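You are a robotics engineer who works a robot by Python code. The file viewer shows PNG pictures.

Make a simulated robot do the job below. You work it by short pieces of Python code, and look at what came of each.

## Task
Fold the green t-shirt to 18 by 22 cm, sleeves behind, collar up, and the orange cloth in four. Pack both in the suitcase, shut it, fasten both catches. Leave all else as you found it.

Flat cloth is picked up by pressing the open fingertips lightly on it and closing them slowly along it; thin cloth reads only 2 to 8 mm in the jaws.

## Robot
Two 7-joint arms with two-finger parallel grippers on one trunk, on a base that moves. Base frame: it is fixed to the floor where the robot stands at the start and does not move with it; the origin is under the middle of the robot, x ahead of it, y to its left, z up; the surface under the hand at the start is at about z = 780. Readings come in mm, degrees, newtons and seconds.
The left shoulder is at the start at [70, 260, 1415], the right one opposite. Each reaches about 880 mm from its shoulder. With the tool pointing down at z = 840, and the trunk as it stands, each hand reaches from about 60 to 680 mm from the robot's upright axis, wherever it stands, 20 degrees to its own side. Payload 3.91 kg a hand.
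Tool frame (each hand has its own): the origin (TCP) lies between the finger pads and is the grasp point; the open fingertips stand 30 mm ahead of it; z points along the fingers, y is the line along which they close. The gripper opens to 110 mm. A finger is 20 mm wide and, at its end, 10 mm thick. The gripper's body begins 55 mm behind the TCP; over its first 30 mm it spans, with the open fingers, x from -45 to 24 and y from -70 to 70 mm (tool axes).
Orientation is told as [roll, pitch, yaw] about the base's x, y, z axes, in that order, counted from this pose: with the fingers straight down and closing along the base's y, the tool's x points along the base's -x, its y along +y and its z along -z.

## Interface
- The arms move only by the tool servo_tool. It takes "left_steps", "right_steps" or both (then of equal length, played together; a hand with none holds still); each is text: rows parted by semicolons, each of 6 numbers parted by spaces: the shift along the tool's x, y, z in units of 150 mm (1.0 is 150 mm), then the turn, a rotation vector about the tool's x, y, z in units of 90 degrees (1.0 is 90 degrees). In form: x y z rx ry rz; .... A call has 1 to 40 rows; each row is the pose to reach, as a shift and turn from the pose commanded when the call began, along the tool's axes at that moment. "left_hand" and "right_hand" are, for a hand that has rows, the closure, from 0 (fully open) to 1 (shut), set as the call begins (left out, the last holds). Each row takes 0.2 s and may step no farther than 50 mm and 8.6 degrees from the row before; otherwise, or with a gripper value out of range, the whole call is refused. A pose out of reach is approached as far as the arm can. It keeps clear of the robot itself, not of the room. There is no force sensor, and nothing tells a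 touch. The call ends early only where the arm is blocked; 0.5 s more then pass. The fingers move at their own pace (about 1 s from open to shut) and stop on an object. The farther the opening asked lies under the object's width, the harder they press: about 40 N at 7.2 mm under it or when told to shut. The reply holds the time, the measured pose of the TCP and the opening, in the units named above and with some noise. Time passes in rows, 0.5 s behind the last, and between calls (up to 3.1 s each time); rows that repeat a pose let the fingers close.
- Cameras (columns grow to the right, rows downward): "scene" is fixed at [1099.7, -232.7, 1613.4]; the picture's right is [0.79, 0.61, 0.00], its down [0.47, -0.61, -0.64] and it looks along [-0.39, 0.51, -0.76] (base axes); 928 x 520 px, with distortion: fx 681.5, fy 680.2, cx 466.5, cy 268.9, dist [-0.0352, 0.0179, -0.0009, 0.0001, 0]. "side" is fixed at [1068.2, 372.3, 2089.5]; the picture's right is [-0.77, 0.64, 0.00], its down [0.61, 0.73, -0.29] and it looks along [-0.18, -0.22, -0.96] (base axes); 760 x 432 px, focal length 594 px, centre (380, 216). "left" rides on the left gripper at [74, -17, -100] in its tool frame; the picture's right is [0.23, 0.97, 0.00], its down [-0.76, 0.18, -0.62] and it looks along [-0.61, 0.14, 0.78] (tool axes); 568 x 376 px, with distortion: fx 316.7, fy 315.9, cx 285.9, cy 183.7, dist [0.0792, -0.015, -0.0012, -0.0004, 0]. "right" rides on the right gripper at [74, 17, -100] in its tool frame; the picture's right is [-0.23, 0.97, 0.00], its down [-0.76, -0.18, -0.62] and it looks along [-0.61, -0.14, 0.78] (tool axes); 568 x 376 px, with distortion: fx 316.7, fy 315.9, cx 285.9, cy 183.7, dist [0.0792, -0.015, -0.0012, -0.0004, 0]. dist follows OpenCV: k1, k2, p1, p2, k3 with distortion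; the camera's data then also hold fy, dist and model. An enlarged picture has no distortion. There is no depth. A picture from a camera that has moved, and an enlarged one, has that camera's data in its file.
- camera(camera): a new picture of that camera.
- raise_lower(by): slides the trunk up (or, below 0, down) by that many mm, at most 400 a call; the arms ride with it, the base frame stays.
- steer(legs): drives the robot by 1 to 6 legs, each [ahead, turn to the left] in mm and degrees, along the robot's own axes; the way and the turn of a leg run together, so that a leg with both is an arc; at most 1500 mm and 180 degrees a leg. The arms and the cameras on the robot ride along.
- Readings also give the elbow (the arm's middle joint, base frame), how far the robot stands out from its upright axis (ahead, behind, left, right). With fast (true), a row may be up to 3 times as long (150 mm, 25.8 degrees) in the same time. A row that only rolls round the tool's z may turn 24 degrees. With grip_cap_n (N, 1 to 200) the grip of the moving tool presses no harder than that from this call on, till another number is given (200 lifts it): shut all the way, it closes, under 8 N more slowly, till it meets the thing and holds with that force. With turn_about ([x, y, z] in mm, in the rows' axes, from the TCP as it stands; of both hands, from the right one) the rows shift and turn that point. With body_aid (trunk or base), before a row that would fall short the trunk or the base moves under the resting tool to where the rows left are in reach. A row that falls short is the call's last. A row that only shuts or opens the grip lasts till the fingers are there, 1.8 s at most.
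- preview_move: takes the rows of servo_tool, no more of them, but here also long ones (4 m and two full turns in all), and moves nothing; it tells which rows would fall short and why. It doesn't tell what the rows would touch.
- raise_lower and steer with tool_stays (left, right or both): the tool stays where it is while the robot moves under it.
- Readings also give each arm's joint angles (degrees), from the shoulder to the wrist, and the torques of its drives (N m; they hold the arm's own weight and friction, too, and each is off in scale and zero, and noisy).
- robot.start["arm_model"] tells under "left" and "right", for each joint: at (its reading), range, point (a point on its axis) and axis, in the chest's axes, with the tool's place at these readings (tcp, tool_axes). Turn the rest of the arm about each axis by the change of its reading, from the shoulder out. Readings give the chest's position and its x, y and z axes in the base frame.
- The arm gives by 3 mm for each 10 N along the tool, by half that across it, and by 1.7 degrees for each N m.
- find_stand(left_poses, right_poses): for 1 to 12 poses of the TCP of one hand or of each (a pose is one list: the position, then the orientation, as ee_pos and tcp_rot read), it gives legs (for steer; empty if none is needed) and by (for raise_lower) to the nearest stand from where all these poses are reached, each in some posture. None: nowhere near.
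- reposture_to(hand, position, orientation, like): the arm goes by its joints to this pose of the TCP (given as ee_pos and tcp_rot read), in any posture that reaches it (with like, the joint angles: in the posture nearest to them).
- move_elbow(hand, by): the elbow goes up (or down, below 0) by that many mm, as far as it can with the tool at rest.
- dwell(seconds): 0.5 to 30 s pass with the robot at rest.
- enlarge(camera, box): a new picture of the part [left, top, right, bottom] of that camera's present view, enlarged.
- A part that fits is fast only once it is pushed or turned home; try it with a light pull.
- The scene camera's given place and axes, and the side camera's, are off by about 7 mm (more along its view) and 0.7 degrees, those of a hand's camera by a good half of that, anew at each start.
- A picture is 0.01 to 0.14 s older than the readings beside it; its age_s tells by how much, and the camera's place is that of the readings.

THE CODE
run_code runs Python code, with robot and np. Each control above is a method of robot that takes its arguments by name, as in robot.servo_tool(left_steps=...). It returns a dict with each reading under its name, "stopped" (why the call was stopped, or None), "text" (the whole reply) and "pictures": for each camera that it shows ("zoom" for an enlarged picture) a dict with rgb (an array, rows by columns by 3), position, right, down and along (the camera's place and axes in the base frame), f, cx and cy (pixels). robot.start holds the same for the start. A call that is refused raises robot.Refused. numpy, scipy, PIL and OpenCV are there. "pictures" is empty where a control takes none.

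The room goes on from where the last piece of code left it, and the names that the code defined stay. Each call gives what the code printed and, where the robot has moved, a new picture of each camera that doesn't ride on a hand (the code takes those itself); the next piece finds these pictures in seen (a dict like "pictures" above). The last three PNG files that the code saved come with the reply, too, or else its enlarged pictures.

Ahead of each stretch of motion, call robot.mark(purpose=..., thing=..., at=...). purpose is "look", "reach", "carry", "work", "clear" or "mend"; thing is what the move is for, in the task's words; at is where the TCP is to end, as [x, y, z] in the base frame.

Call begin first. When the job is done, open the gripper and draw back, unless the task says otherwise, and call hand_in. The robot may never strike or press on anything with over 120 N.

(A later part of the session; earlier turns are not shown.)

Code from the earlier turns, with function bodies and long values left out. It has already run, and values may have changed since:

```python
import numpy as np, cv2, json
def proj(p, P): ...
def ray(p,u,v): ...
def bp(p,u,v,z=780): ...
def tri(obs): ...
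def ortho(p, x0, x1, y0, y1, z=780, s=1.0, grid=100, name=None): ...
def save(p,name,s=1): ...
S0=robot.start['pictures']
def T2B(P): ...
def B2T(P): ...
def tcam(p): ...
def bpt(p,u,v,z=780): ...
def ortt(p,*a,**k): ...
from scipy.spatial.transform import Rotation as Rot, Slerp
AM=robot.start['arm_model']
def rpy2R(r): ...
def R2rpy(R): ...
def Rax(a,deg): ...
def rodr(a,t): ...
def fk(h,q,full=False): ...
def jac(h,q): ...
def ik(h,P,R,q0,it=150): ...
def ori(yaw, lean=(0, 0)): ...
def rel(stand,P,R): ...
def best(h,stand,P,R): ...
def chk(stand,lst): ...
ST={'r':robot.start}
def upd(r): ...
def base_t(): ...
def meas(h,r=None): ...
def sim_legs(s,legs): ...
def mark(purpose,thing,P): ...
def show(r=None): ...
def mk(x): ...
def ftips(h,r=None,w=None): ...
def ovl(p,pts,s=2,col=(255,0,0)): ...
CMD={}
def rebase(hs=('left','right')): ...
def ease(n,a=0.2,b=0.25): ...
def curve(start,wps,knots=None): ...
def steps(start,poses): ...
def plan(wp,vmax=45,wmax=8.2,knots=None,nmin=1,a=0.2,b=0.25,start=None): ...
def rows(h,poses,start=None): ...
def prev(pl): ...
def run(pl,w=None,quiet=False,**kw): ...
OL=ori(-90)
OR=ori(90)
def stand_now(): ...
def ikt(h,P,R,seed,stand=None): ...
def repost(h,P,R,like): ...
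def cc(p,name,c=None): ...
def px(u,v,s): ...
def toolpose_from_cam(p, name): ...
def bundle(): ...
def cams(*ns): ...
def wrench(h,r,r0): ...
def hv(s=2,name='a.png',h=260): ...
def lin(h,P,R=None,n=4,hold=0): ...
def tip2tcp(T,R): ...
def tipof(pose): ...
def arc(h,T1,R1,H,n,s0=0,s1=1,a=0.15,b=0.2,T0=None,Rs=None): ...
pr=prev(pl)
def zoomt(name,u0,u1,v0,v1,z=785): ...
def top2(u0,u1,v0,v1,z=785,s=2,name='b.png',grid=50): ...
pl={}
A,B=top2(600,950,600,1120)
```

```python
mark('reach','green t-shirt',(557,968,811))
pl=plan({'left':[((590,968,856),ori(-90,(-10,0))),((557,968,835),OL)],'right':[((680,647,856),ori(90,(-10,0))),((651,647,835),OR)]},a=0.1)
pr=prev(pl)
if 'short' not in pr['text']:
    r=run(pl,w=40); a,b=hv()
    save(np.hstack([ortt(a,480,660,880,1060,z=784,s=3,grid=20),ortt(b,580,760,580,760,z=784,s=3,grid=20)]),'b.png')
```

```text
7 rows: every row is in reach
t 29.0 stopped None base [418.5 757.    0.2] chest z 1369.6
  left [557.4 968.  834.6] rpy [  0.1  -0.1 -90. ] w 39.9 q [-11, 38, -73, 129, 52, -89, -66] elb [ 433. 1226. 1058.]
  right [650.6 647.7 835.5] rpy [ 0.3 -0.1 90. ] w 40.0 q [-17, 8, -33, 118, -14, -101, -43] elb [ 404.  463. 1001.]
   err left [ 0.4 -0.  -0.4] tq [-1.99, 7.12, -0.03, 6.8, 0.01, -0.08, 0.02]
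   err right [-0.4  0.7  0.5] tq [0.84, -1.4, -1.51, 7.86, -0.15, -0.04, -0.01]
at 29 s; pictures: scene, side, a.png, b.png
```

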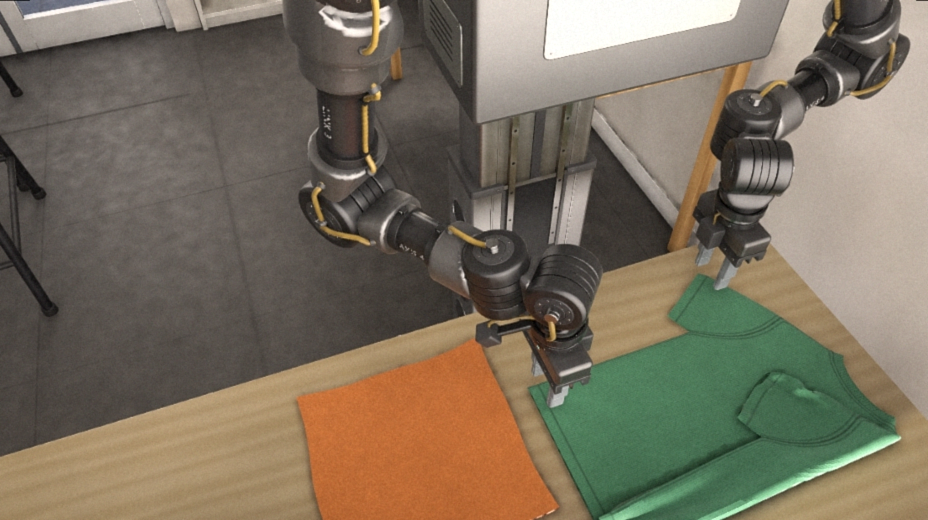

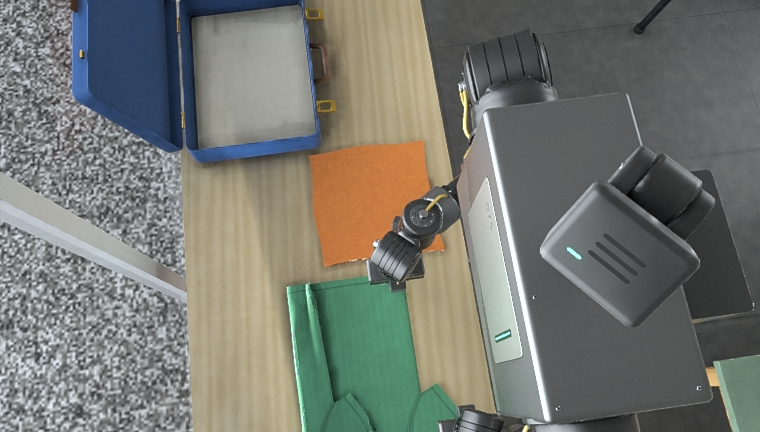

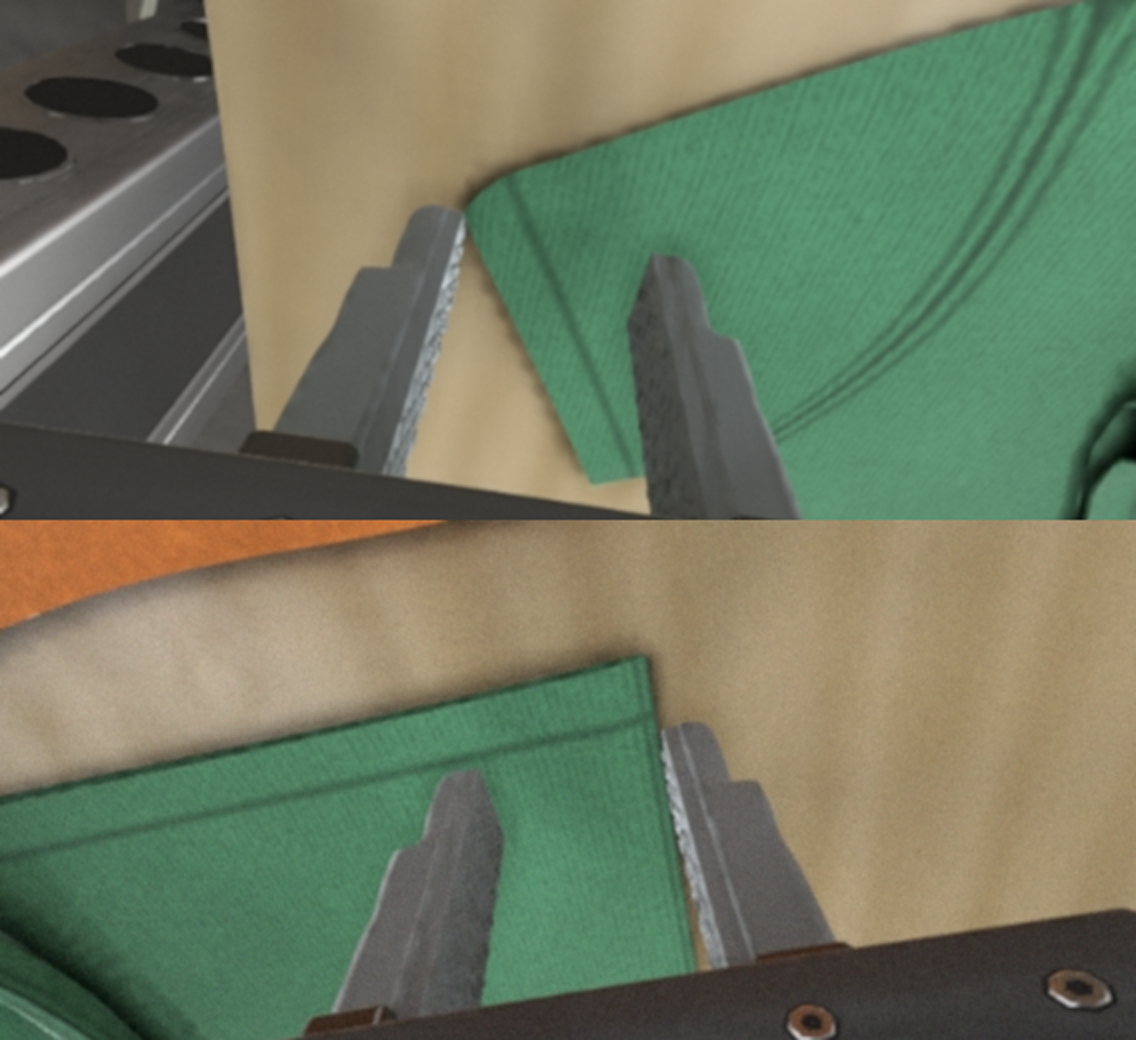

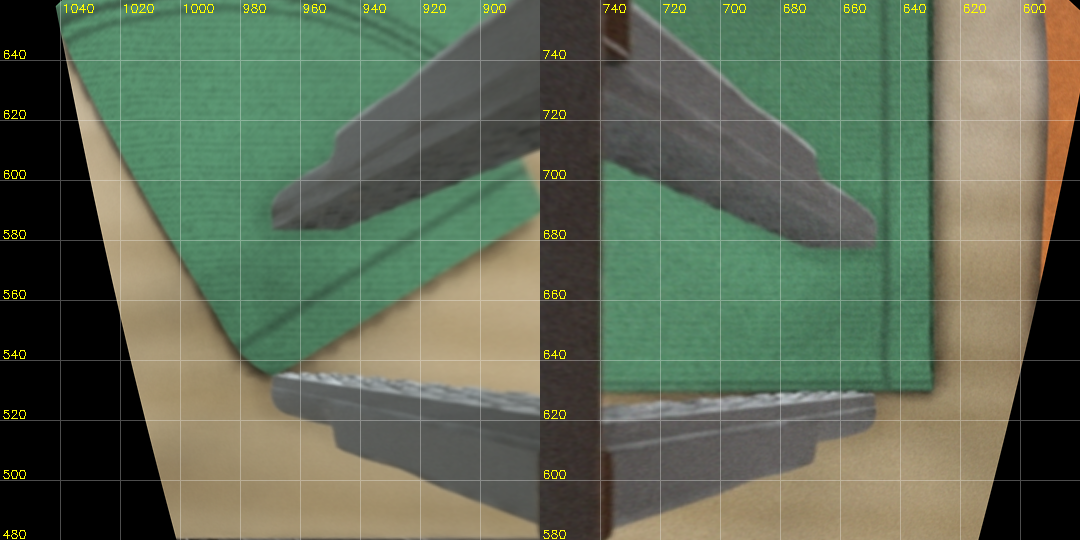

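```python
def f2(leanL=45,leanR=45):
    L=lin('left',(561,969,810.5),n=2); Rr=lin('right',(653,647,810.5),n=2)
    L+=[(np.array([578,969,811.]),OL)]; Rr+=[(np.array([670,647,811.]),OR)]
    L+=arc('left',(808,969,800),ori(-90,(leanL,0)),95,16,T0=(578,969,781)); Rr+=arc('right',(742,647,797),ori(90,(leanR,0)),24,16,T0=(670,647,781))
    for o in (L,Rr):
        T=tipof(o[-1]);R=o[-1][1]; o+=[tip2tcp(T+d,R) for d in np.array([[15,0,7],[45,0,23]])]
    return {'left':L,'right':Rr}
for l in (45,35,25): print(l); prev(f2(l,l))
```

```text
45
21 rows: left hand would fall short: row 8, 9, 10, 11, 12, 13, 14, 15, 16, 17, 18, 19, 20, 21 (row 8: joint 6 at its end (1 is at the shoulder); short by 25.0 mm and 3.0 degrees; another posture of the arm reaches the last pose; with body_aid the robot looks for a place from which the rows are in reach)
right hand would fall short: row 9, 10, 11, 12, 13, 14, 15, 16, 17, 18, 19, 20, 21 (row 9: joint 6 at its end (1 is at the shoulder); short by 3.0 mm and 1.0 degrees; another posture of the arm reaches the last pose; with body_aid the robot looks for a place from which the rows are in reach)
35
21 rows: left hand would fall short: row 8, 9, 10, 11, 12, 13, 14, 15, 16, 17, 18, 19, 20, 21 (row 8: joint 6 at its end (1 is at the shoulder); short by 16.0 mm and 2.0 degrees; another posture of the arm reaches the last pose; with body_aid the robot looks for a place from which the rows are in reach)
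right hand would fall short: row 11, 12, 13, 14, 15, 16, 17, 18, 19, 20, 21 (row 11: joint 6 at its end (1 is at the shoulder); short by 11.0 mm and 3.0 degrees; another posture of the arm reaches the last pose; with body_aid the robot looks for a place from which the rows are in reach)
25
21 rows: left hand would fall short: row 8, 9, 10, 11, 12, 13, 14, 15, 16, 17, 18, 19, 20, 21 (row 8: joint 6 at its end (1 is at the shoulder); short by 3.0 mm and 0.0 degrees; another posture of the arm reaches the last pose; with body_aid the robot looks for a place from which the rows are in reach)
right hand would fall short: row 12, 13, 14, 15, 16, 17, 18, 19, 20, 21 (row 12: joint 6 at its end (1 is at the shoulder); short by 3.0 mm and 1.0 degrees; another posture of the arm reaches the last pose; with body_aid the robot looks for a place from which the rows are in reach)
at 29 s; pictures: scene, side
```

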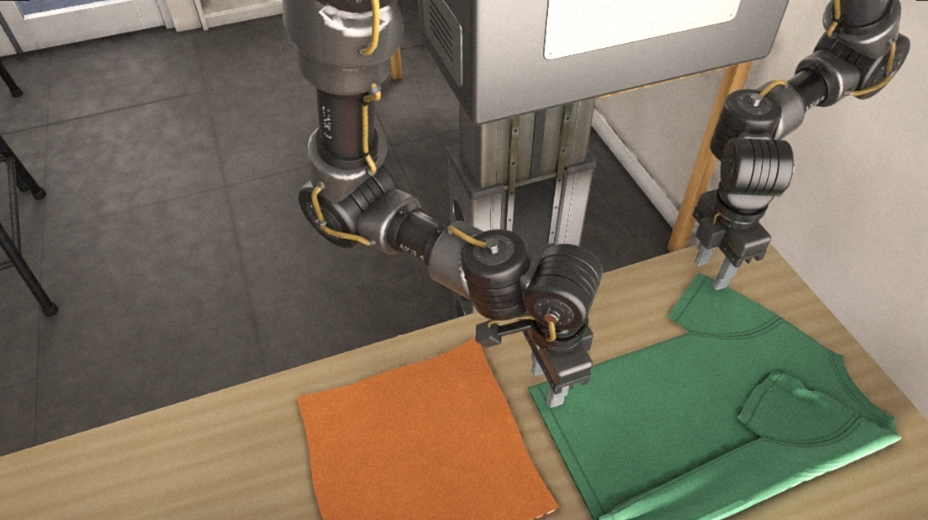

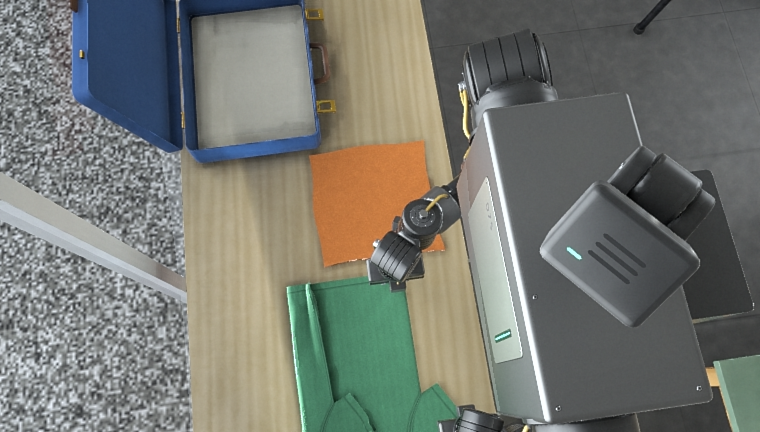

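```python
def nullscan(h,P,R,q0,stand=None,step=6,n=60):
    stand=stand or stand_now(); p,r=rel(stand,P,R); rg=np.array(AM[h]['range']); out=[]
    for sg in(1,-1):
        q=np.array(q0,float); pv=None; o=[]
        for k in range(n):
            for it in range(6):
                pp,rr,J,pts=jac(h,q); J=J.copy(); J[:3]/=200
                e=np.r_[(p-pp)/200,Rot.from_matrix(r@rr.T).as_rotvec()]; q=q+np.degrees(np.linalg.pinv(J)@e)
            mg=np.min(np.minimum(q-rg[:,0],rg[:,1]-q)); o.append((q.copy(),mg,pts[3]+[0,0,stand[3]]))
            if mg<-3: break
            nv=np.linalg.svd(J)[2][-1]
            if pv is None: nv=nv*sg*np.sign(nv[2])
            elif nv@pv<0: nv=-nv
            pv=nv; q=q+step*nv
        out=o[::-1]+out[1:] if sg==-1 else o
    return out
for h in('left','right'):
    print(h)
    for q,mg,e in nullscan(h,*CMD[h],ST['r'][h+'_joint angles'],step=15): print(q.round(),round(mg),e.round())
pl=f2()
for h in pl:
    q=[60,20,-120,110,-65,-40,100]
    for P,R in pl[h][::2]:
        o=ikt(h,P,R,q); q=o[0]; print(h,P.round(),*o)
```

```text
left
[  21.   33. -124.  129.   96.  -91.  -69.] -12 [ 174.  445. 1055.]
[  15.   36. -114.  129.   87.  -91.  -68.] -3 [ 143.  459. 1055.]
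[   9.   38. -104.  129.   78.  -90.  -67.] 6 [ 112.  469. 1055.]
[  2.  39. -94. 129.  69. -90. -66.] 15 [  81.  474. 1056.]
[ -4.  39. -84. 129.  60. -90. -65.] 15 [  51.  475. 1057.]
[-11.  38. -74. 129.  51. -89. -63.] 15 [  21.  472. 1059.]
[-17.  37. -64. 129.  42. -89. -62.] 15 [  -9.  465. 1060.]
[-22.  34. -55. 129.  32. -89. -60.] 15 [ -37.  453. 1061.]
[-27.  31. -46. 129.  22. -89. -59.] 15 [ -65.  437. 1062.]
[-32.  27. -37. 129.  11. -89. -57.] 15 [ -90.  416. 1063.]
[-35.  23. -29. 129.   0. -89. -55.] 15 [-111.  391. 1063.]
[-37.  17. -21. 129. -11. -89. -53.] 15 [-129.  362. 1063.]
[-39.  12. -13. 129. -22. -89. -51.] 15 [-142.  329. 1062.]
[-40.   6.  -6. 129. -33. -89. -49.] 15 [-148.  294. 1061.]
[-40.  -0.   1. 129. -45. -89. -47.] 15 [-149.  258. 1059.]
[-39.  -7.   9. 129. -56. -89. -45.] 15 [-143.  221. 1058.]
[-37. -13.  16. 129. -67. -90. -44.] 10 [-131.  185. 1056.]
[-35. -19.  24. 129. -78. -90. -42.] 4 [-114.  152. 1055.]
[-31. -24.  33. 129. -89. -91. -41.] -5 [ -91.  121. 1055.]
right
[  28.   18. -111.  114.   97. -110.  -76.] -13 [ 232. -348. 1037.]
[  22.   20. -102.  115.   87. -108.  -75.] -3 [ 201. -359. 1027.]
[  16.   21.  -94.  116.   77. -106.  -72.] 7 [ 171. -367. 1020.]
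[  11.   22.  -85.  116.   66. -104.  -69.] 11 [ 142. -370. 1013.]
[   6.   21.  -77.  117.   55. -103.  -66.] 12 [ 114. -370. 1009.]
[   1.   21.  -69.  118.   44. -102.  -62.] 13 [  87. -367. 1006.]
[  -3.   19.  -62.  118.   33. -101.  -59.] 14 [  62. -359. 1003.]
[  -8.   17.  -54.  118.   21. -101.  -55.] 14 [  39. -349. 1002.]
[ -11.   15.  -47.  118.    9. -100.  -51.] 15 [  19. -335. 1001.]
[ -14.   12.  -40.  119.   -2. -100.  -46.] 15 [   1. -317. 1001.]
[ -17.    8.  -33.  118.  -14. -100.  -42.] 15 [ -14. -297. 1001.]
[ -19.    4.  -26.  118.  -26. -101.  -38.] 14 [ -25. -273. 1002.]
[ -20.   -0.  -20.  118.  -38. -101.  -34.] 14 [ -33. -248. 1004.]
[ -21.   -5.  -13.  117.  -50. -102.  -30.] 13 [ -36. -220. 1007.]
[ -21.  -10.   -7.  117.  -62. -103.  -26.] 12 [ -35. -190. 1012.]
[ -21.  -15.    0.  116.  -73. -105.  -23.] 8 [ -30. -159. 1018.]
[ -20.  -21.    8.  115.  -85. -107.  -20.] -1 [ -21. -128. 1025.]
[ -18.  -27.   15.  114.  -95. -109.  -18.] -11 [  -7.  -97. 1036.]
left [559. 968. 823.] [  43.7   26.3 -121.1  126.   -73.1  -63.5  101.8] 0.0 0.0 11 [ 301.  404. 1105.]
left [578. 969. 811.] [  39.8   31.5 -111.8  122.5  -69.8  -61.7   87.8] 0.0 0.0 14 [ 277.  433. 1103.]
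left [590. 969. 837.] [  50.    28.1 -119.   126.6  -70.7  -52.8   97.5] 0.0 0.0 13 [ 325.  415. 1135.]
left [621. 969. 876.] [  60.8   28.2 -119.3  129.5  -69.6  -36.9   98.7] 0.0 0.0 14 [ 365.  415. 1188.]
left [663. 969. 903.] [  68.5   30.  -116.3  125.8  -68.5  -19.8   92.8] 0.0 0.0 16 [ 382.  425. 1232.]
left [710. 969. 913.] [  73.1   29.6 -114.9  115.5  -68.    -4.2   83.7] 0.0 0.0 16 [ 394.  422. 1258.]
left [756. 969. 904.] [  74.6   25.8 -116.2   99.7  -68.4    9.4   72.6] 0.0 0.0 16 [ 406.  399. 1263.]
left [795. 969. 877.] [  73.    18.3 -120.    78.6  -70.2   22.4   59.3] 0.0 0.0 14 [ 417.  353. 1248.]
left [821. 969. 841.] [  68.5    6.5 -129.8   51.5  -73.1   38.7   43.3] 0.0 0.0 11 [ 415.  279. 1212.]
left [829. 969. 821.] [  64.8   -2.7 -146.    35.5  -68.4   58.5   39.1] 13.0 2.1 1 [ 400.  225. 1186.]
left [874. 969. 844.] [  71.2   -5.1 -146.    37.2  -51.    73.7   51.9] 109.6 17.6 1 [ 417.  209. 1224.]
right [652. 647. 823.] [  55.    10.6 -118.7  113.3  -71.6  -45.3  104.4] 0.0 0.0 12 [ 370. -303. 1141.]
right [670. 647. 811.] [  53.    13.1 -114.7  109.1  -70.3  -44.7   96.3] 0.0 0.0 14 [ 361. -319. 1134.]
right [675. 647. 818.] [  55.2   13.5 -114.2  108.6  -69.3  -38.4   94.7] 0.0 0.0 15 [ 370. -321. 1145.]
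right [687. 647. 829.] [  58.5   14.2 -113.2  106.4  -68.   -27.6   91.2] 0.0 0.0 16 [ 382. -325. 1164.]
right [702. 647. 837.] [  61.3   14.3 -112.5  101.9  -67.2  -16.5   86.8] 0.0 0.0 17 [ 392. -326. 1180.]
right [719. 647. 841.] [  63.3   13.4 -112.6   95.2  -66.9   -5.4   81.5] 0.0 0.0 17 [ 399. -320. 1191.]
right [736. 647. 839.] [  64.4   11.3 -113.7   86.1  -67.4    5.6   75.2] 0.0 0.0 17 [ 404. -306. 1196.]
right [750. 647. 833.] [  64.6    7.5 -116.3   74.5  -68.6   16.8   67.8] 0.0 0.0 15 [ 406. -282. 1195.]
right [760. 647. 824.] [  63.8    2.3 -121.1   61.2  -70.3   28.4   59.7] 0.0 0.0 14 [ 403. -249. 1188.]
right [763. 647. 818.] [  63.1   -1.3 -125.5   53.4  -71.    35.6   55.2] 0.0 0.0 13 [ 399. -226. 1183.]
right [808. 647. 841.] [  67.6   -6.7 -136.8   45.5  -68.5   50.1   52.6] 0.0 0.0 10 [ 406. -195. 1207.]
at 29 s; pictures: none, as the robot has not moved
```

```python
st=stand_now()[:3]+(1415,)
pl=f2(30,45)
Q={}
for h in pl:
    q=[50,20,-120,110,-65,-50,100]
    Q[h]=ikt(h,CMD[h][0]+[3,0,35],CMD[h][1],q,st)[0]
    for P,R in pl[h][1::3]+pl[h][-3:]:
        o=ikt(h,P,R,q,st); q=o[0]; print(h,P.round(),*o)
    q0=np.array(ST['r'][h+'_joint angles'])
    print('joint path',Q[h],[ (fk(h,q0+(Q[h]-q0)*t)[0]+[st[0],st[1],st[3]]).round().tolist() for t in np.linspace(0,1,6)])
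```

```text
left [561. 969. 810.] [ 10.6  39.4 -78.9 113.7 -53.4 -68.1  42.2] 0.0 0.0 30 [ 133.  477. 1110.]
left [590. 969. 837.] [  35.    34.6 -103.1  117.   -66.2  -57.4   74.5] 0.0 0.0 18 [ 253.  450. 1142.]
left [639. 969. 892.] [  55.9   30.6 -114.4  122.2  -68.6  -37.8   88.9] 0.0 0.0 15 [ 344.  428. 1214.]
left [706. 969. 915.] [  65.3   30.3 -112.8  113.9  -67.7  -18.2   81.4] 0.0 0.0 16 [ 375.  426. 1262.]
left [772. 969. 895.] [  66.9   25.8 -112.1   93.3  -67.5   -2.4   67.1] 0.0 0.0 16 [ 390.  399. 1266.]
left [815. 969. 845.] [  62.6   16.2 -113.2   64.2  -69.4   10.3   49.6] 0.0 0.0 15 [ 394.  338. 1233.]
left [838. 969. 833.] [  61.4    9.6 -116.    47.7  -71.4   18.1   40.6] 0.0 0.0 13 [ 395.  296. 1223.]
left [823. 969. 826.] [  60.2   11.4 -114.3   51.5  -70.7   14.9   42.4] 0.0 0.0 13 [ 390.  307. 1217.]
left [838. 969. 833.] [  61.4    9.6 -116.    47.7  -71.4   18.1   40.6] 0.0 0.0 13 [ 395.  296. 1223.]
left [868. 969. 849.] [  64.     5.2 -122.1   39.2  -71.9   26.7   37.1] 0.0 0.0 12 [ 403.  268. 1234.]
joint path [  44.6   25.6 -122.1  126.4  -73.3  -63.2  103.3] [[560.0, 969.0, 880.0], [584.0, 890.0, 891.0], [572.0, 834.0, 901.0], [543.0, 826.0, 897.0], [529.0, 874.0, 880.0], [560.0, 968.0, 870.0]]
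right [653. 647. 810.] [  39.8   17.2 -103.6  100.7  -68.   -52.2   79. ] 0.0 0.0 16 [ 301. -343. 1126.]
right [675. 647. 818.] [  45.2   16.4 -105.7   98.8  -67.4  -42.8   79.4] 0.0 0.0 17 [ 327. -338. 1147.]
right [695. 647. 833.] [  52.3   14.9 -108.5   94.8  -66.9  -25.3   78.7] 0.0 0.0 17 [ 359. -329. 1179.]
right [719. 647. 841.] [  56.7   12.5 -110.1   85.2  -67.    -7.9   73. ] 0.0 0.0 17 [ 378. -313. 1200.]
right [743. 647. 837.] [  58.5    7.1 -113.4   68.8  -68.6    9.6   63.4] 0.0 0.0 15 [ 387. -279. 1207.]
right [760. 647. 824.] [  57.6   -3.8 -125.    43.5  -71.    32.3   50. ] 0.0 0.0 13 [ 378. -210. 1198.]
right [778. 647. 825.] [  59.2  -10.2 -144.8   36.4  -60.9   53.4   54.2] 0.0 0.0 2 [ 374. -176. 1204.]
right [763. 647. 818.] [  57.6   -8.9 -139.3   36.9  -64.8   47.7   51.6] 0.0 0.0 8 [ 370. -182. 1196.]
right [778. 647. 825.] [  59.2  -10.2 -144.8   36.4  -60.9   53.4   54.2] 0.0 0.0 2 [ 374. -176. 1204.]
right [808. 647. 841.] [  61.4  -12.6 -146.    32.8  -56.5   63.3   56.5] 44.2 7.3 1 [ 379. -161. 1218.]
joint path [  55.4   10.6 -118.8  113.5  -71.5  -44.9  104.6] [[651.0, 649.0, 881.0], [701.0, 762.0, 928.0], [686.0, 839.0, 960.0], [642.0, 851.0, 948.0], [620.0, 783.0, 903.0], [653.0, 646.0, 870.0]]
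at 29 s; pictures: none, as the robot has not moved
```

```python
st=stand_now()[:3]+(1425,)
for h in('left','right'):
    for z in (835,815):
        P=CMD[h][0].copy();P[2]=z
        q=ikt(h,P,CMD[h][1],ST['r'][h+'_joint angles'],st)[0]
        print(h,z,q)
        for q,mg,e in nullscan(h,P,CMD[h][1],q,st,step=20,n=20): print('   ',q.round(),round(mg),e.round())
```

```text
left 835 [-33.9  18.4 -32.6 118.2  25.6 -79.4 -78.7]
    [ -32.  -31.   10.  117.   58.  -66. -173.] -8 [ -79.   68. 1133.]
    [ -35.  -21.   -2.  117.   64.  -69. -163.] 2 [-106.  122. 1118.]
    [ -35.  -11.  -13.  116.   67.  -72. -151.] 12 [-121.  183. 1106.]
    [ -35.   -1.  -23.  116.   67.  -75. -138.] 17 [-123.  240. 1098.]
    [ -34.    6.  -30.  117.   62.  -77. -123.] 22 [-119.  288. 1097.]
    [ -34.   12.  -33.  117.   52.  -78. -108.] 27 [-116.  322. 1100.]
    [-34.  16. -34. 118.  39. -79. -93.] 26 [-114.  346. 1104.]
    [-34.  18. -33. 118.  26. -79. -79.] 26 [-112.  364. 1108.]
    [-34.  20. -31. 118.  11. -80. -65.] 26 [-108.  377. 1111.]
    [-33.  22. -29. 119.  -3. -80. -52.] 25 [-103.  386. 1111.]
    [-32.  23. -27. 118. -18. -80. -38.] 26 [ -94.  394. 1110.]
    [-30.  24. -26. 118. -32. -79. -24.] 26 [ -81.  401. 1107.]
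    [-27.  25. -27. 118. -45. -79. -10.] 26 [ -62.  410. 1102.]
    [-22.  28. -30. 117. -57. -78.   5.] 27 [ -37.  421. 1098.]
    [-17.  31. -38. 117. -64. -76.  19.] 20 [  -2.  437. 1097.]
    [ -9.  34. -49. 116. -67. -74.  32.] 17 [  39.  454. 1100.]
    [  0.  37. -62. 116. -67. -72.  43.] 17 [  85.  466. 1107.]
    [ 10.  38. -76. 117. -64. -70.  51.] 20 [ 132.  472. 1116.]
    [ 20.  38. -91. 117. -61. -67.  59.] 23 [ 178.  469. 1127.]
    [  30.   36. -106.  117.  -56.  -65.   67.] 27 [ 225.  457. 1140.]
    [  39.   31. -120.  117.  -51.  -63.   74.] 27 [ 271.  434. 1154.]
    [  47.   25. -133.  118.  -44.  -61.   82.] 14 [ 314.  399. 1169.]
    [  53.   16. -146.  118.  -37.  -59.   90.] 1 [ 350.  351. 1185.]
    [  58.    7. -158.  118.  -29.  -58.   98.] -11 [ 374.  292. 1200.]
left 815 [-34.1  17.6 -28.2 114.3  10.8 -76.3 -67.9]
    [  54.   13. -152.  114.  -29.  -57.   88.] -5 [ 355.  329. 1184.]
    [  49.   22. -140.  114.  -35.  -59.   79.] 7 [ 323.  382. 1170.]
    [  41.   29. -127.  113.  -40.  -61.   69.] 20 [ 283.  423. 1156.]
    [  33.   35. -113.  113.  -44.  -63.   60.] 31 [ 238.  451. 1143.]
    [ 23.  38. -99. 113. -47. -65.  51.] 31 [ 192.  469. 1132.]
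    [ 13.  39. -85. 113. -48. -67.  42.] 31 [ 145.  477. 1123.]
    [  4.  39. -71. 113. -49. -69.  32.] 31 [  99.  477. 1115.]
    [ -6.  38. -59. 113. -47. -71.  20.] 31 [  54.  470. 1109.]
    [-14.  35. -48. 113. -42. -73.   7.] 31 [  12.  458. 1106.]
    [-21.  32. -40. 114. -35. -75.  -8.] 30 [ -25.  441. 1105.]
    [-26.  28. -35. 114. -25. -76. -23.] 30 [ -55.  424. 1106.]
    [-29.  25. -31. 114. -14. -76. -38.] 30 [ -79.  405. 1107.]
    [-32.  21. -30. 114.  -2. -76. -53.] 30 [ -98.  384. 1108.]
    [-34.  18. -28. 114.  11. -76. -68.] 30 [-112.  361. 1108.]
    [-35.  13. -27. 114.  23. -76. -83.] 30 [-123.  333. 1106.]
    [-36.   8. -24. 114.  33. -75. -99.] 30 [-131.  298. 1105.]
    [ -37.    1.  -19.  113.   42.  -74. -115.] 24 [-136.  256. 1106.]
    [ -37.   -7.  -13.  113.   47.  -71. -130.] 16 [-134.  205. 1109.]
    [ -37.  -17.   -4.  113.   49.  -69. -144.] 6 [-122.  148. 1117.]
    [ -35.  -27.    7.  113.   48.  -66. -157.] -4 [ -98.   93. 1128.]
right 835 [-14.1  11.6 -38.8 108.2  -6.9 -90.  -42.7]
    [   1.   12.  -72.  101.   88.  -95. -105.] -4 [  85. -311. 1049.]
    [ -3.  13. -66. 104.  72. -92. -95.] 12 [  62. -317. 1050.]
    [ -6.  14. -61. 106.  57. -91. -85.] 24 [  45. -322. 1051.]
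    [ -9.  14. -56. 107.  41. -91. -74.] 24 [  30. -326. 1053.]
    [-11.  14. -50. 108.  25. -90. -64.] 25 [  18. -327. 1055.]
    [-13.  13. -44. 108.   9. -90. -53.] 25 [   8. -324. 1056.]
    [-14.  12. -39. 108.  -7. -90. -43.] 25 [   2. -318. 1056.]
    [-15.  10. -33. 108. -23. -90. -32.] 25 [  -0. -308. 1055.]
    [-15.   8. -28. 107. -39. -91. -22.] 24 [   1. -296. 1053.]
    [-14.   5. -24. 106. -55. -91. -11.] 24 [   5. -282. 1052.]
    [-13.   2. -19. 104. -71. -92.  -0.] 13 [  12. -265. 1050.]
    [-12.  -1. -14. 102. -86. -94.  10.] -2 [  20. -244. 1049.]
    [ -11.   -7.   -7.   99. -101.  -98.   17.] -17 [  25. -213. 1051.]
right 815 [-13.2  11.7 -37.7 104.  -14.8 -86.4 -35.8]
    [ -20.  -32.   -4.   99.   72.  -57. -166.] -9 [  -8.  -58. 1113.]
    [ -19.  -23.  -16.   98.   78.  -63. -158.] 0 [ -15. -106. 1089.]
    [ -17.  -14.  -28.   97.   84.  -70. -149.] 0 [ -10. -157. 1069.]
    [ -14.   -6.  -40.   96.   87.  -77. -138.] -3 [   5. -204. 1055.]
    [ -11.    0.  -48.   97.   84.  -82. -126.] 0 [  18. -240. 1049.]
    [ -10.    5.  -53.   99.   75.  -85. -112.] 9 [  23. -268. 1048.]
    [-10.   8. -53. 100.  61. -86. -98.] 23 [  20. -287. 1050.]
    [-11.  10. -51. 102.  47. -86. -84.] 29 [  15. -301. 1052.]
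    [-12.  11. -49. 103.  32. -86. -72.] 29 [  10. -311. 1053.]
    [-13.  12. -45. 104.  16. -86. -60.] 29 [   7. -317. 1055.]
    [-13.  12. -41. 104.   1. -86. -48.] 29 [   6. -319. 1055.]
    [-13.  12. -38. 104. -15. -86. -36.] 29 [   8. -318. 1055.]
    [-12.  11. -34. 103. -30. -86. -24.] 29 [  14. -316. 1054.]
    [-11.  10. -32. 102. -45. -86. -11.] 29 [  24. -312. 1052.]
    [ -9.  10. -31. 101. -60. -86.   2.] 24 [  37. -308. 1050.]
    [ -6.   9. -31.  99. -74. -85.  16.] 10 [  56. -306. 1048.]
    [ -2.  11. -36.  97. -84. -83.  31.] 0 [  82. -312. 1049.]
    [  4.  13. -45.  96. -87. -78.  43.] -3 [ 115. -327. 1054.]
at 29 s; pictures: none, as the robot has not moved
```

```python
def shifted(pl,dz):
    return {h:lin(h,CMD[h][0]-[0,0,dz],n=2)+[(P-[0,0,dz],R) for P,R in p] for h,p in pl.items()}
for l in (35,25,15,0): print(l); prev(shifted(f2(l,l),55))
```

```text
35
23 rows: left hand would fall short: row 12, 13, 14, 15, 16, 17, 18, 19, 20, 21, 22, 23 (row 12: joint 6 at its end (1 is at the shoulder); short by 23.0 mm and 2.0 degrees; another posture of the arm reaches the last pose; with body_aid the robot looks for a place from which the rows are in reach)
right hand would fall short: row 23 (row 23: the arm would meet the robot's body; short by 34.0 mm and 0.0 degrees; another posture of the arm reaches the last pose; with body_aid the robot looks for a place from which the rows are in reach)
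25
23 rows: left hand would fall short: row 12, 13, 14, 15, 16, 17, 18 (row 12: joint 6 at its end (1 is at the shoulder); short by 6.0 mm and 0.0 degrees; another posture of the arm reaches the last pose; with body_aid the robot looks for a place from which the rows are in reach)
15
23 rows: every row is in reach
0
23 rows: every row is in reach
at 29 s; pictures: scene, side
```

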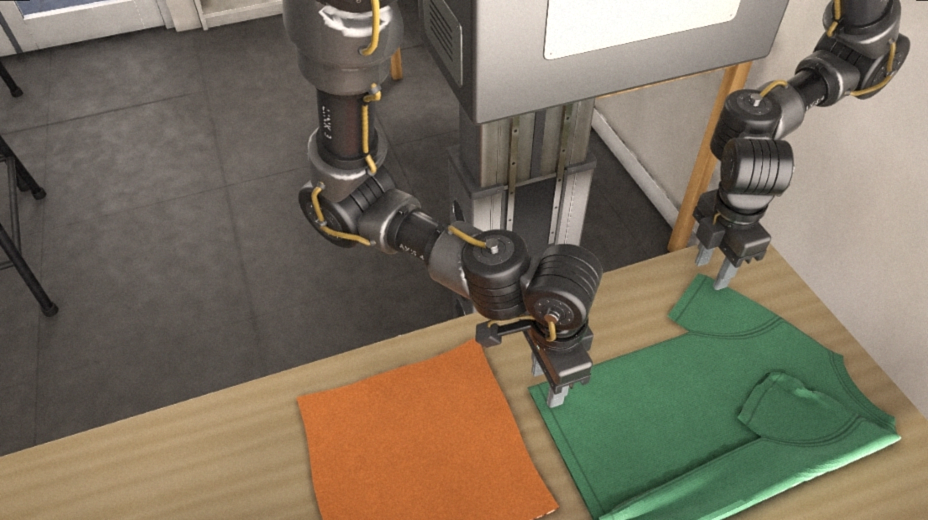

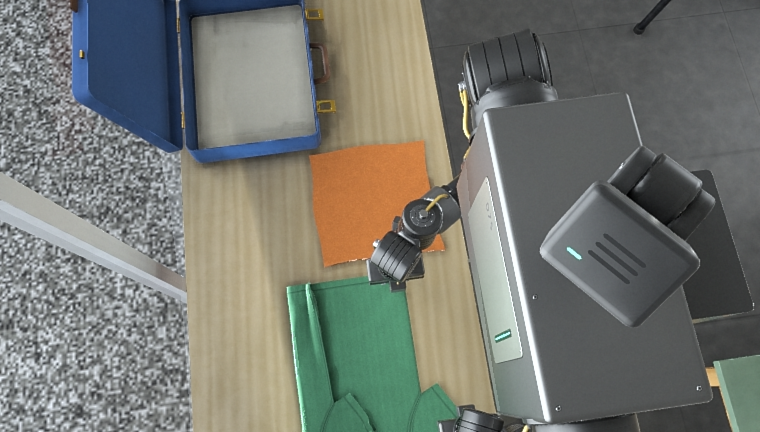

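```python
mark('reach','green t-shirt',(561,969,811))
r=upd(robot.raise_lower(by=55,tool_stays='both')); show(); rebase()
pl=plan({'left':[((561,969,810.3),OL)],'right':[((653,647,810.3),OR)]},vmax=15,a=0,b=0.5)
r=run(pl)
mark('work','green t-shirt',(576,969,811))
r=run({'left':lin('left',(576,969,811),n=4,hold=1),'right':lin('right',(668,647,811),n=4,hold=1)},w=0,grip_cap_n=7)
a,b=hv()
```

```text
t 30.8 stopped None base [418.5 757.    0.2] chest z 1424.8
  left [557.5 967.4 834.7] rpy [  0.   0. -90.] w 39.9 q [-34, 11, -32, 117, 54, -78, -111] elb [ 300. 1068. 1099.]
  right [650.9 647.6 835.6] rpy [ 0.2 -0.1 90. ] w 40.0 q [-14, 10, -36, 108, -14, -90, -38] elb [ 419.  446. 1055.]
t 31.9 stopped None base [418.5 757.    0.2] chest z 1425.4
  left [560.4 968.8 812.1] rpy [  0.1  -0.1 -90. ] w 39.8 q [-37, 0, -16, 113, 38, -73, -114] elb [ 282. 1004. 1106.]
  right [653.  646.7 812.1] rpy [-0.2 -0.1 89.9] w 40.0 q [-12, 11, -38, 103, -14, -86, -37] elb [ 430.  438. 1054.]
   err left [-0.6 -0.2  1.8] tq [-6.51, 0.97, -1.1, 4.91, 0.14, 0.01, -0.13]
   err right [ 0.  -0.3  1.8] tq [0.93, -0.81, 0.2, 6.12, 0.03, 0.2, -0.18]
t 33.9 stopped None base [418.6 756.9   0.2] chest z 1425.2
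  left [575.3 969.4 812.2] rpy [  0.1  -0.2 -90.2] w 21.8 q [-35, 1, -18, 112, 39, -75, -113] elb [ 296. 1012. 1097.]
  right [668.1 647.4 812.5] rpy [-0.2 -0.1 89.9] w 18.8 q [-12, 10, -36, 102, -14, -86, -38] elb [ 436.  448. 1052.]
   err left [-0.7  0.4  1.2] tq [-6.35, 0.93, -1.02, 5.45, 0.08, -0.04, -0.11]
   err right [0.1 0.4 1.5] tq [1.28, -1.31, -0.01, 7.09, -0.02, -0.21, -0.23]
at 35 s; pictures: scene, side, a.png
```

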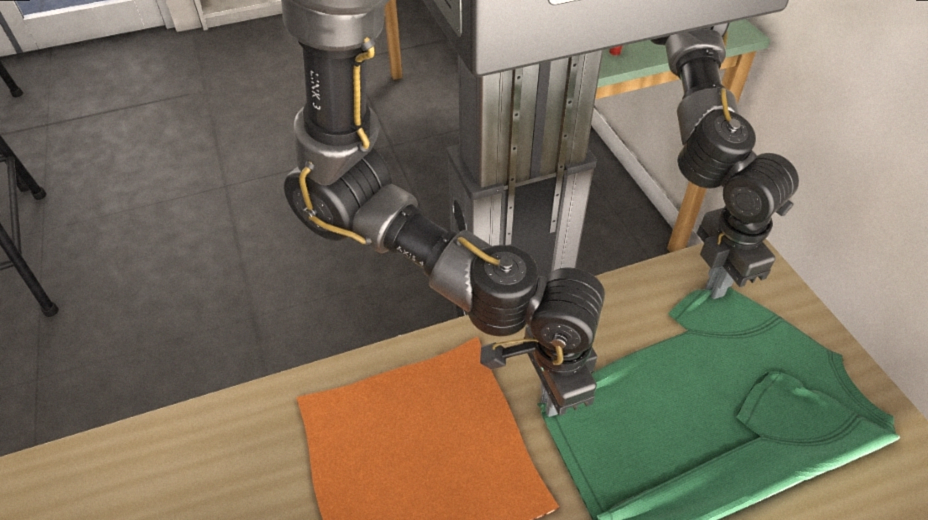

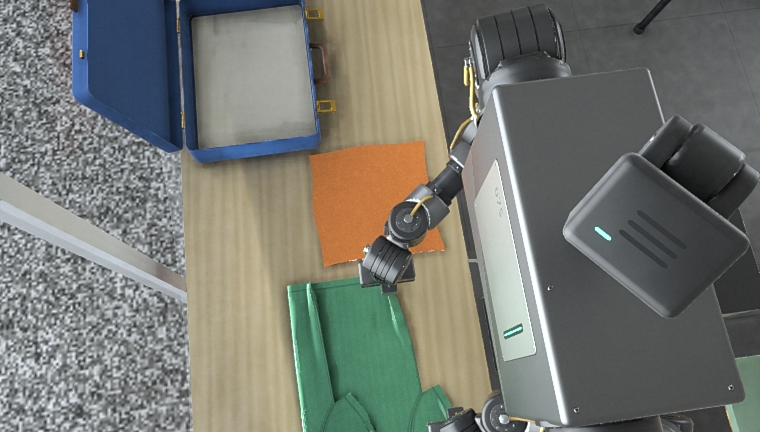

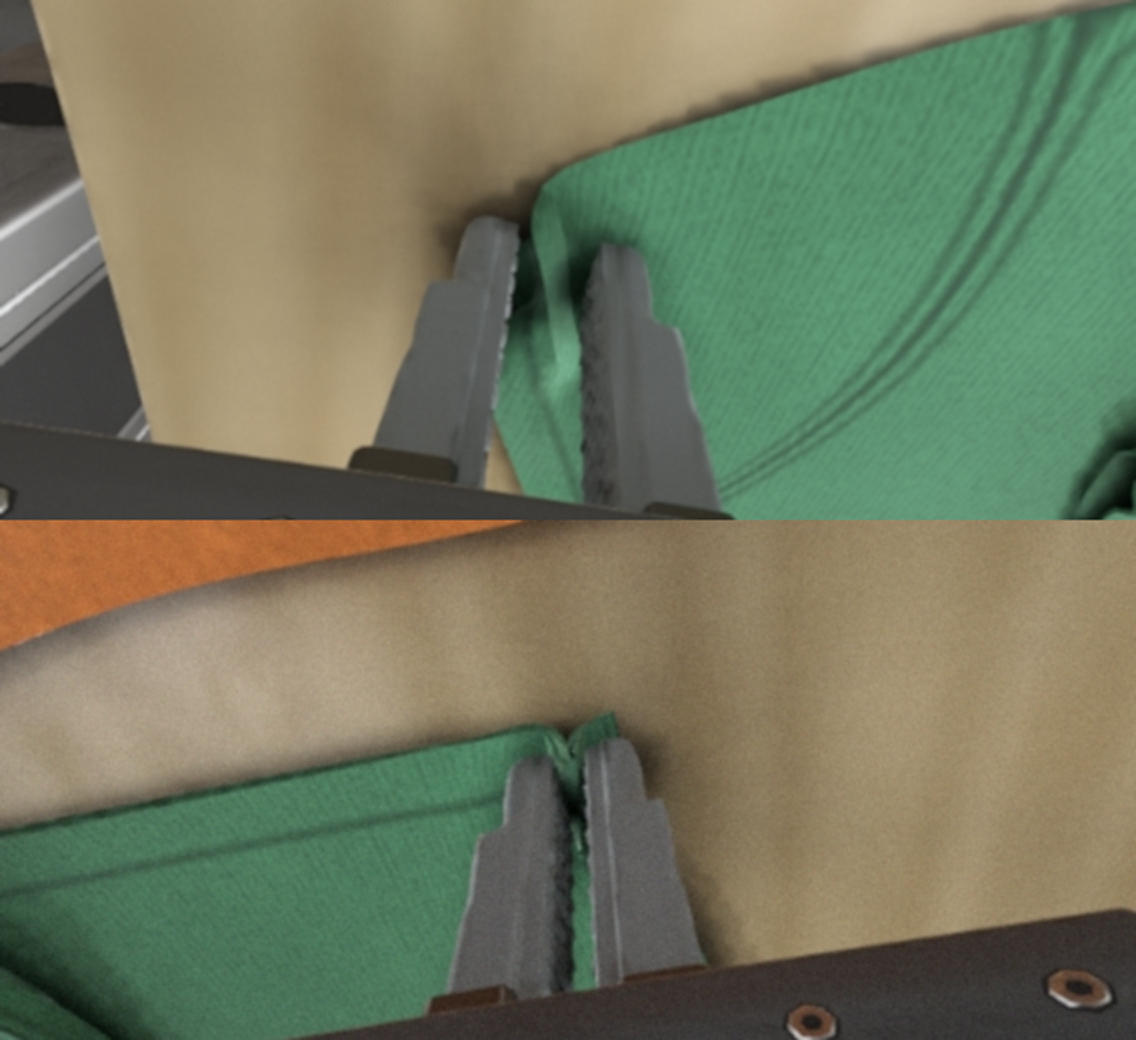

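```python
r=run({'left':lin('left',(576,969,811),n=1),'right':lin('right',(668,647,811),n=1)},w=0,grip_cap_n=20)
def arc(h,T1,R1,H,n,s0=0,s1=1,a=0.15,b=0.2,T0=None,Rs=None,late=1.0):
    T0=tipof(CMD[h]) if T0 is None else np.array(T0,float); Rs=CMD[h][1] if Rs is None else Rs
    g=Slerp([0,1],Rot.from_matrix([Rs,R1])); T1=np.array(T1,float); o=[]
    for s in s0+(s1-s0)*ease(n,a,b):
        th=np.pi*s; f=0.6*(1-np.cos(th))/2+0.4*s
        T=T0+(T1-T0)*f+np.array([0,0,H*np.sin(th)])
        o.append(tip2tcp(T,g(min(s,1)**late).as_matrix()))
    return o
for lL in (35,28,20):
    pl={'left':arc('left',(808,969,799),ori(-90,(lL,0)),90,16,late=3),'right':arc('right',(741,647,796),ori(90,(35,0)),24,16,late=1.3)}
    print(lL,[steps(CMD[h],pl[h]) for h in pl]); pr=prev(pl)
    if 'short' not in pr['text']: break
```

```text
t 35.8 stopped None base [418.5 757.    0.2] chest z 1425.2
  left [575.7 969.5 812.3] rpy [  0.1   0.1 -90. ] w 4.3 q [-34, 2, -19, 112, 41, -75, -113] elb [ 298. 1016. 1096.]
  right [668.6 647.7 812.6] rpy [-0.2 -0.1 90. ] w 3.9 q [-12, 10, -36, 102, -15, -86, -38] elb [ 437.  449. 1052.]
   err left [-0.3  0.5  1.3] tq [-6.36, 0.53, -1.33, 5.4, 0.09, -0.12, -0.11]
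   err right [0.6 0.7 1.6] tq [1.91, -0.71, -0.06, 7.03, -0.06, -0.16, -0.07]
35 [(np.float64(24.331698477198337), np.float64(5.312738087273779)), (np.float64(8.569695102969824), np.float64(3.0951528596716065))]
16 rows: every row is in reach
at 36 s; pictures: scene, side
```

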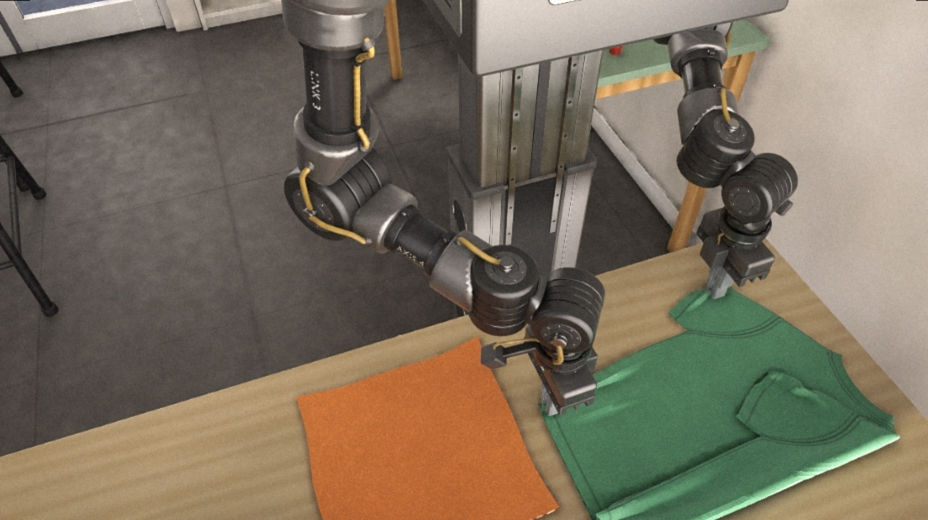

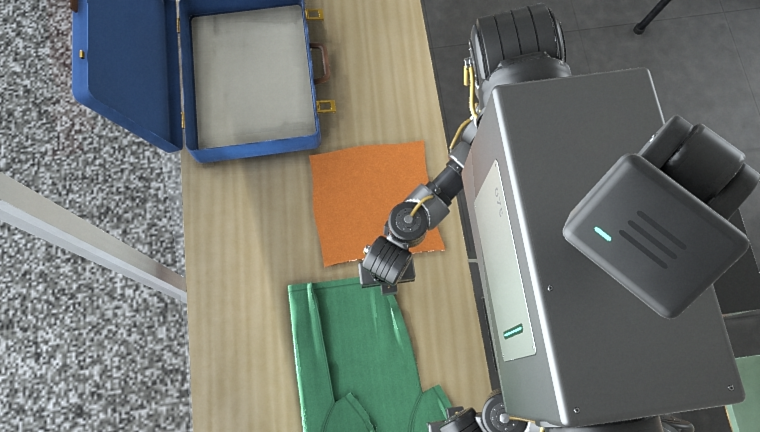

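```python
pl={'left':arc('left',(806,969,803),ori(-90,(35,0)),90,16,late=3),'right':arc('right',(737,647,796),ori(90,(35,0)),24,16,late=1.3)}
mark('work','green t-shirt',pl['left'][-1][0])
r=run(pl); a,b=hv()
A,B=top2(650,950,600,1120)
```

```text
t 42.9 stopped None base [418.5 757.    0.2] chest z 1424.6
  left [823.4 969.3 827.8] rpy [-35.1   0.1 -90.1] w 4.0 q [58, 3, -122, 31, -75, 28, 31] elb [ 799. 1007. 1208.]
  right [754.2 647.  820.9] rpy [35.   0.  89.9] w 4.2 q [10, -9, -19, 68, 18, -114, -87] elb [ 580.  561. 1063.]
   err left [0.2 0.3 0.2] tq [19.27, 1.89, 1.85, -0.7, -0.96, 0.1, 0.0]
   err right [-0.  -0.   0.3] tq [10.83, -5.46, -0.72, 6.88, 0.02, -0.68, -0.09]
at 44 s; pictures: scene, side, a.png, b.png
```

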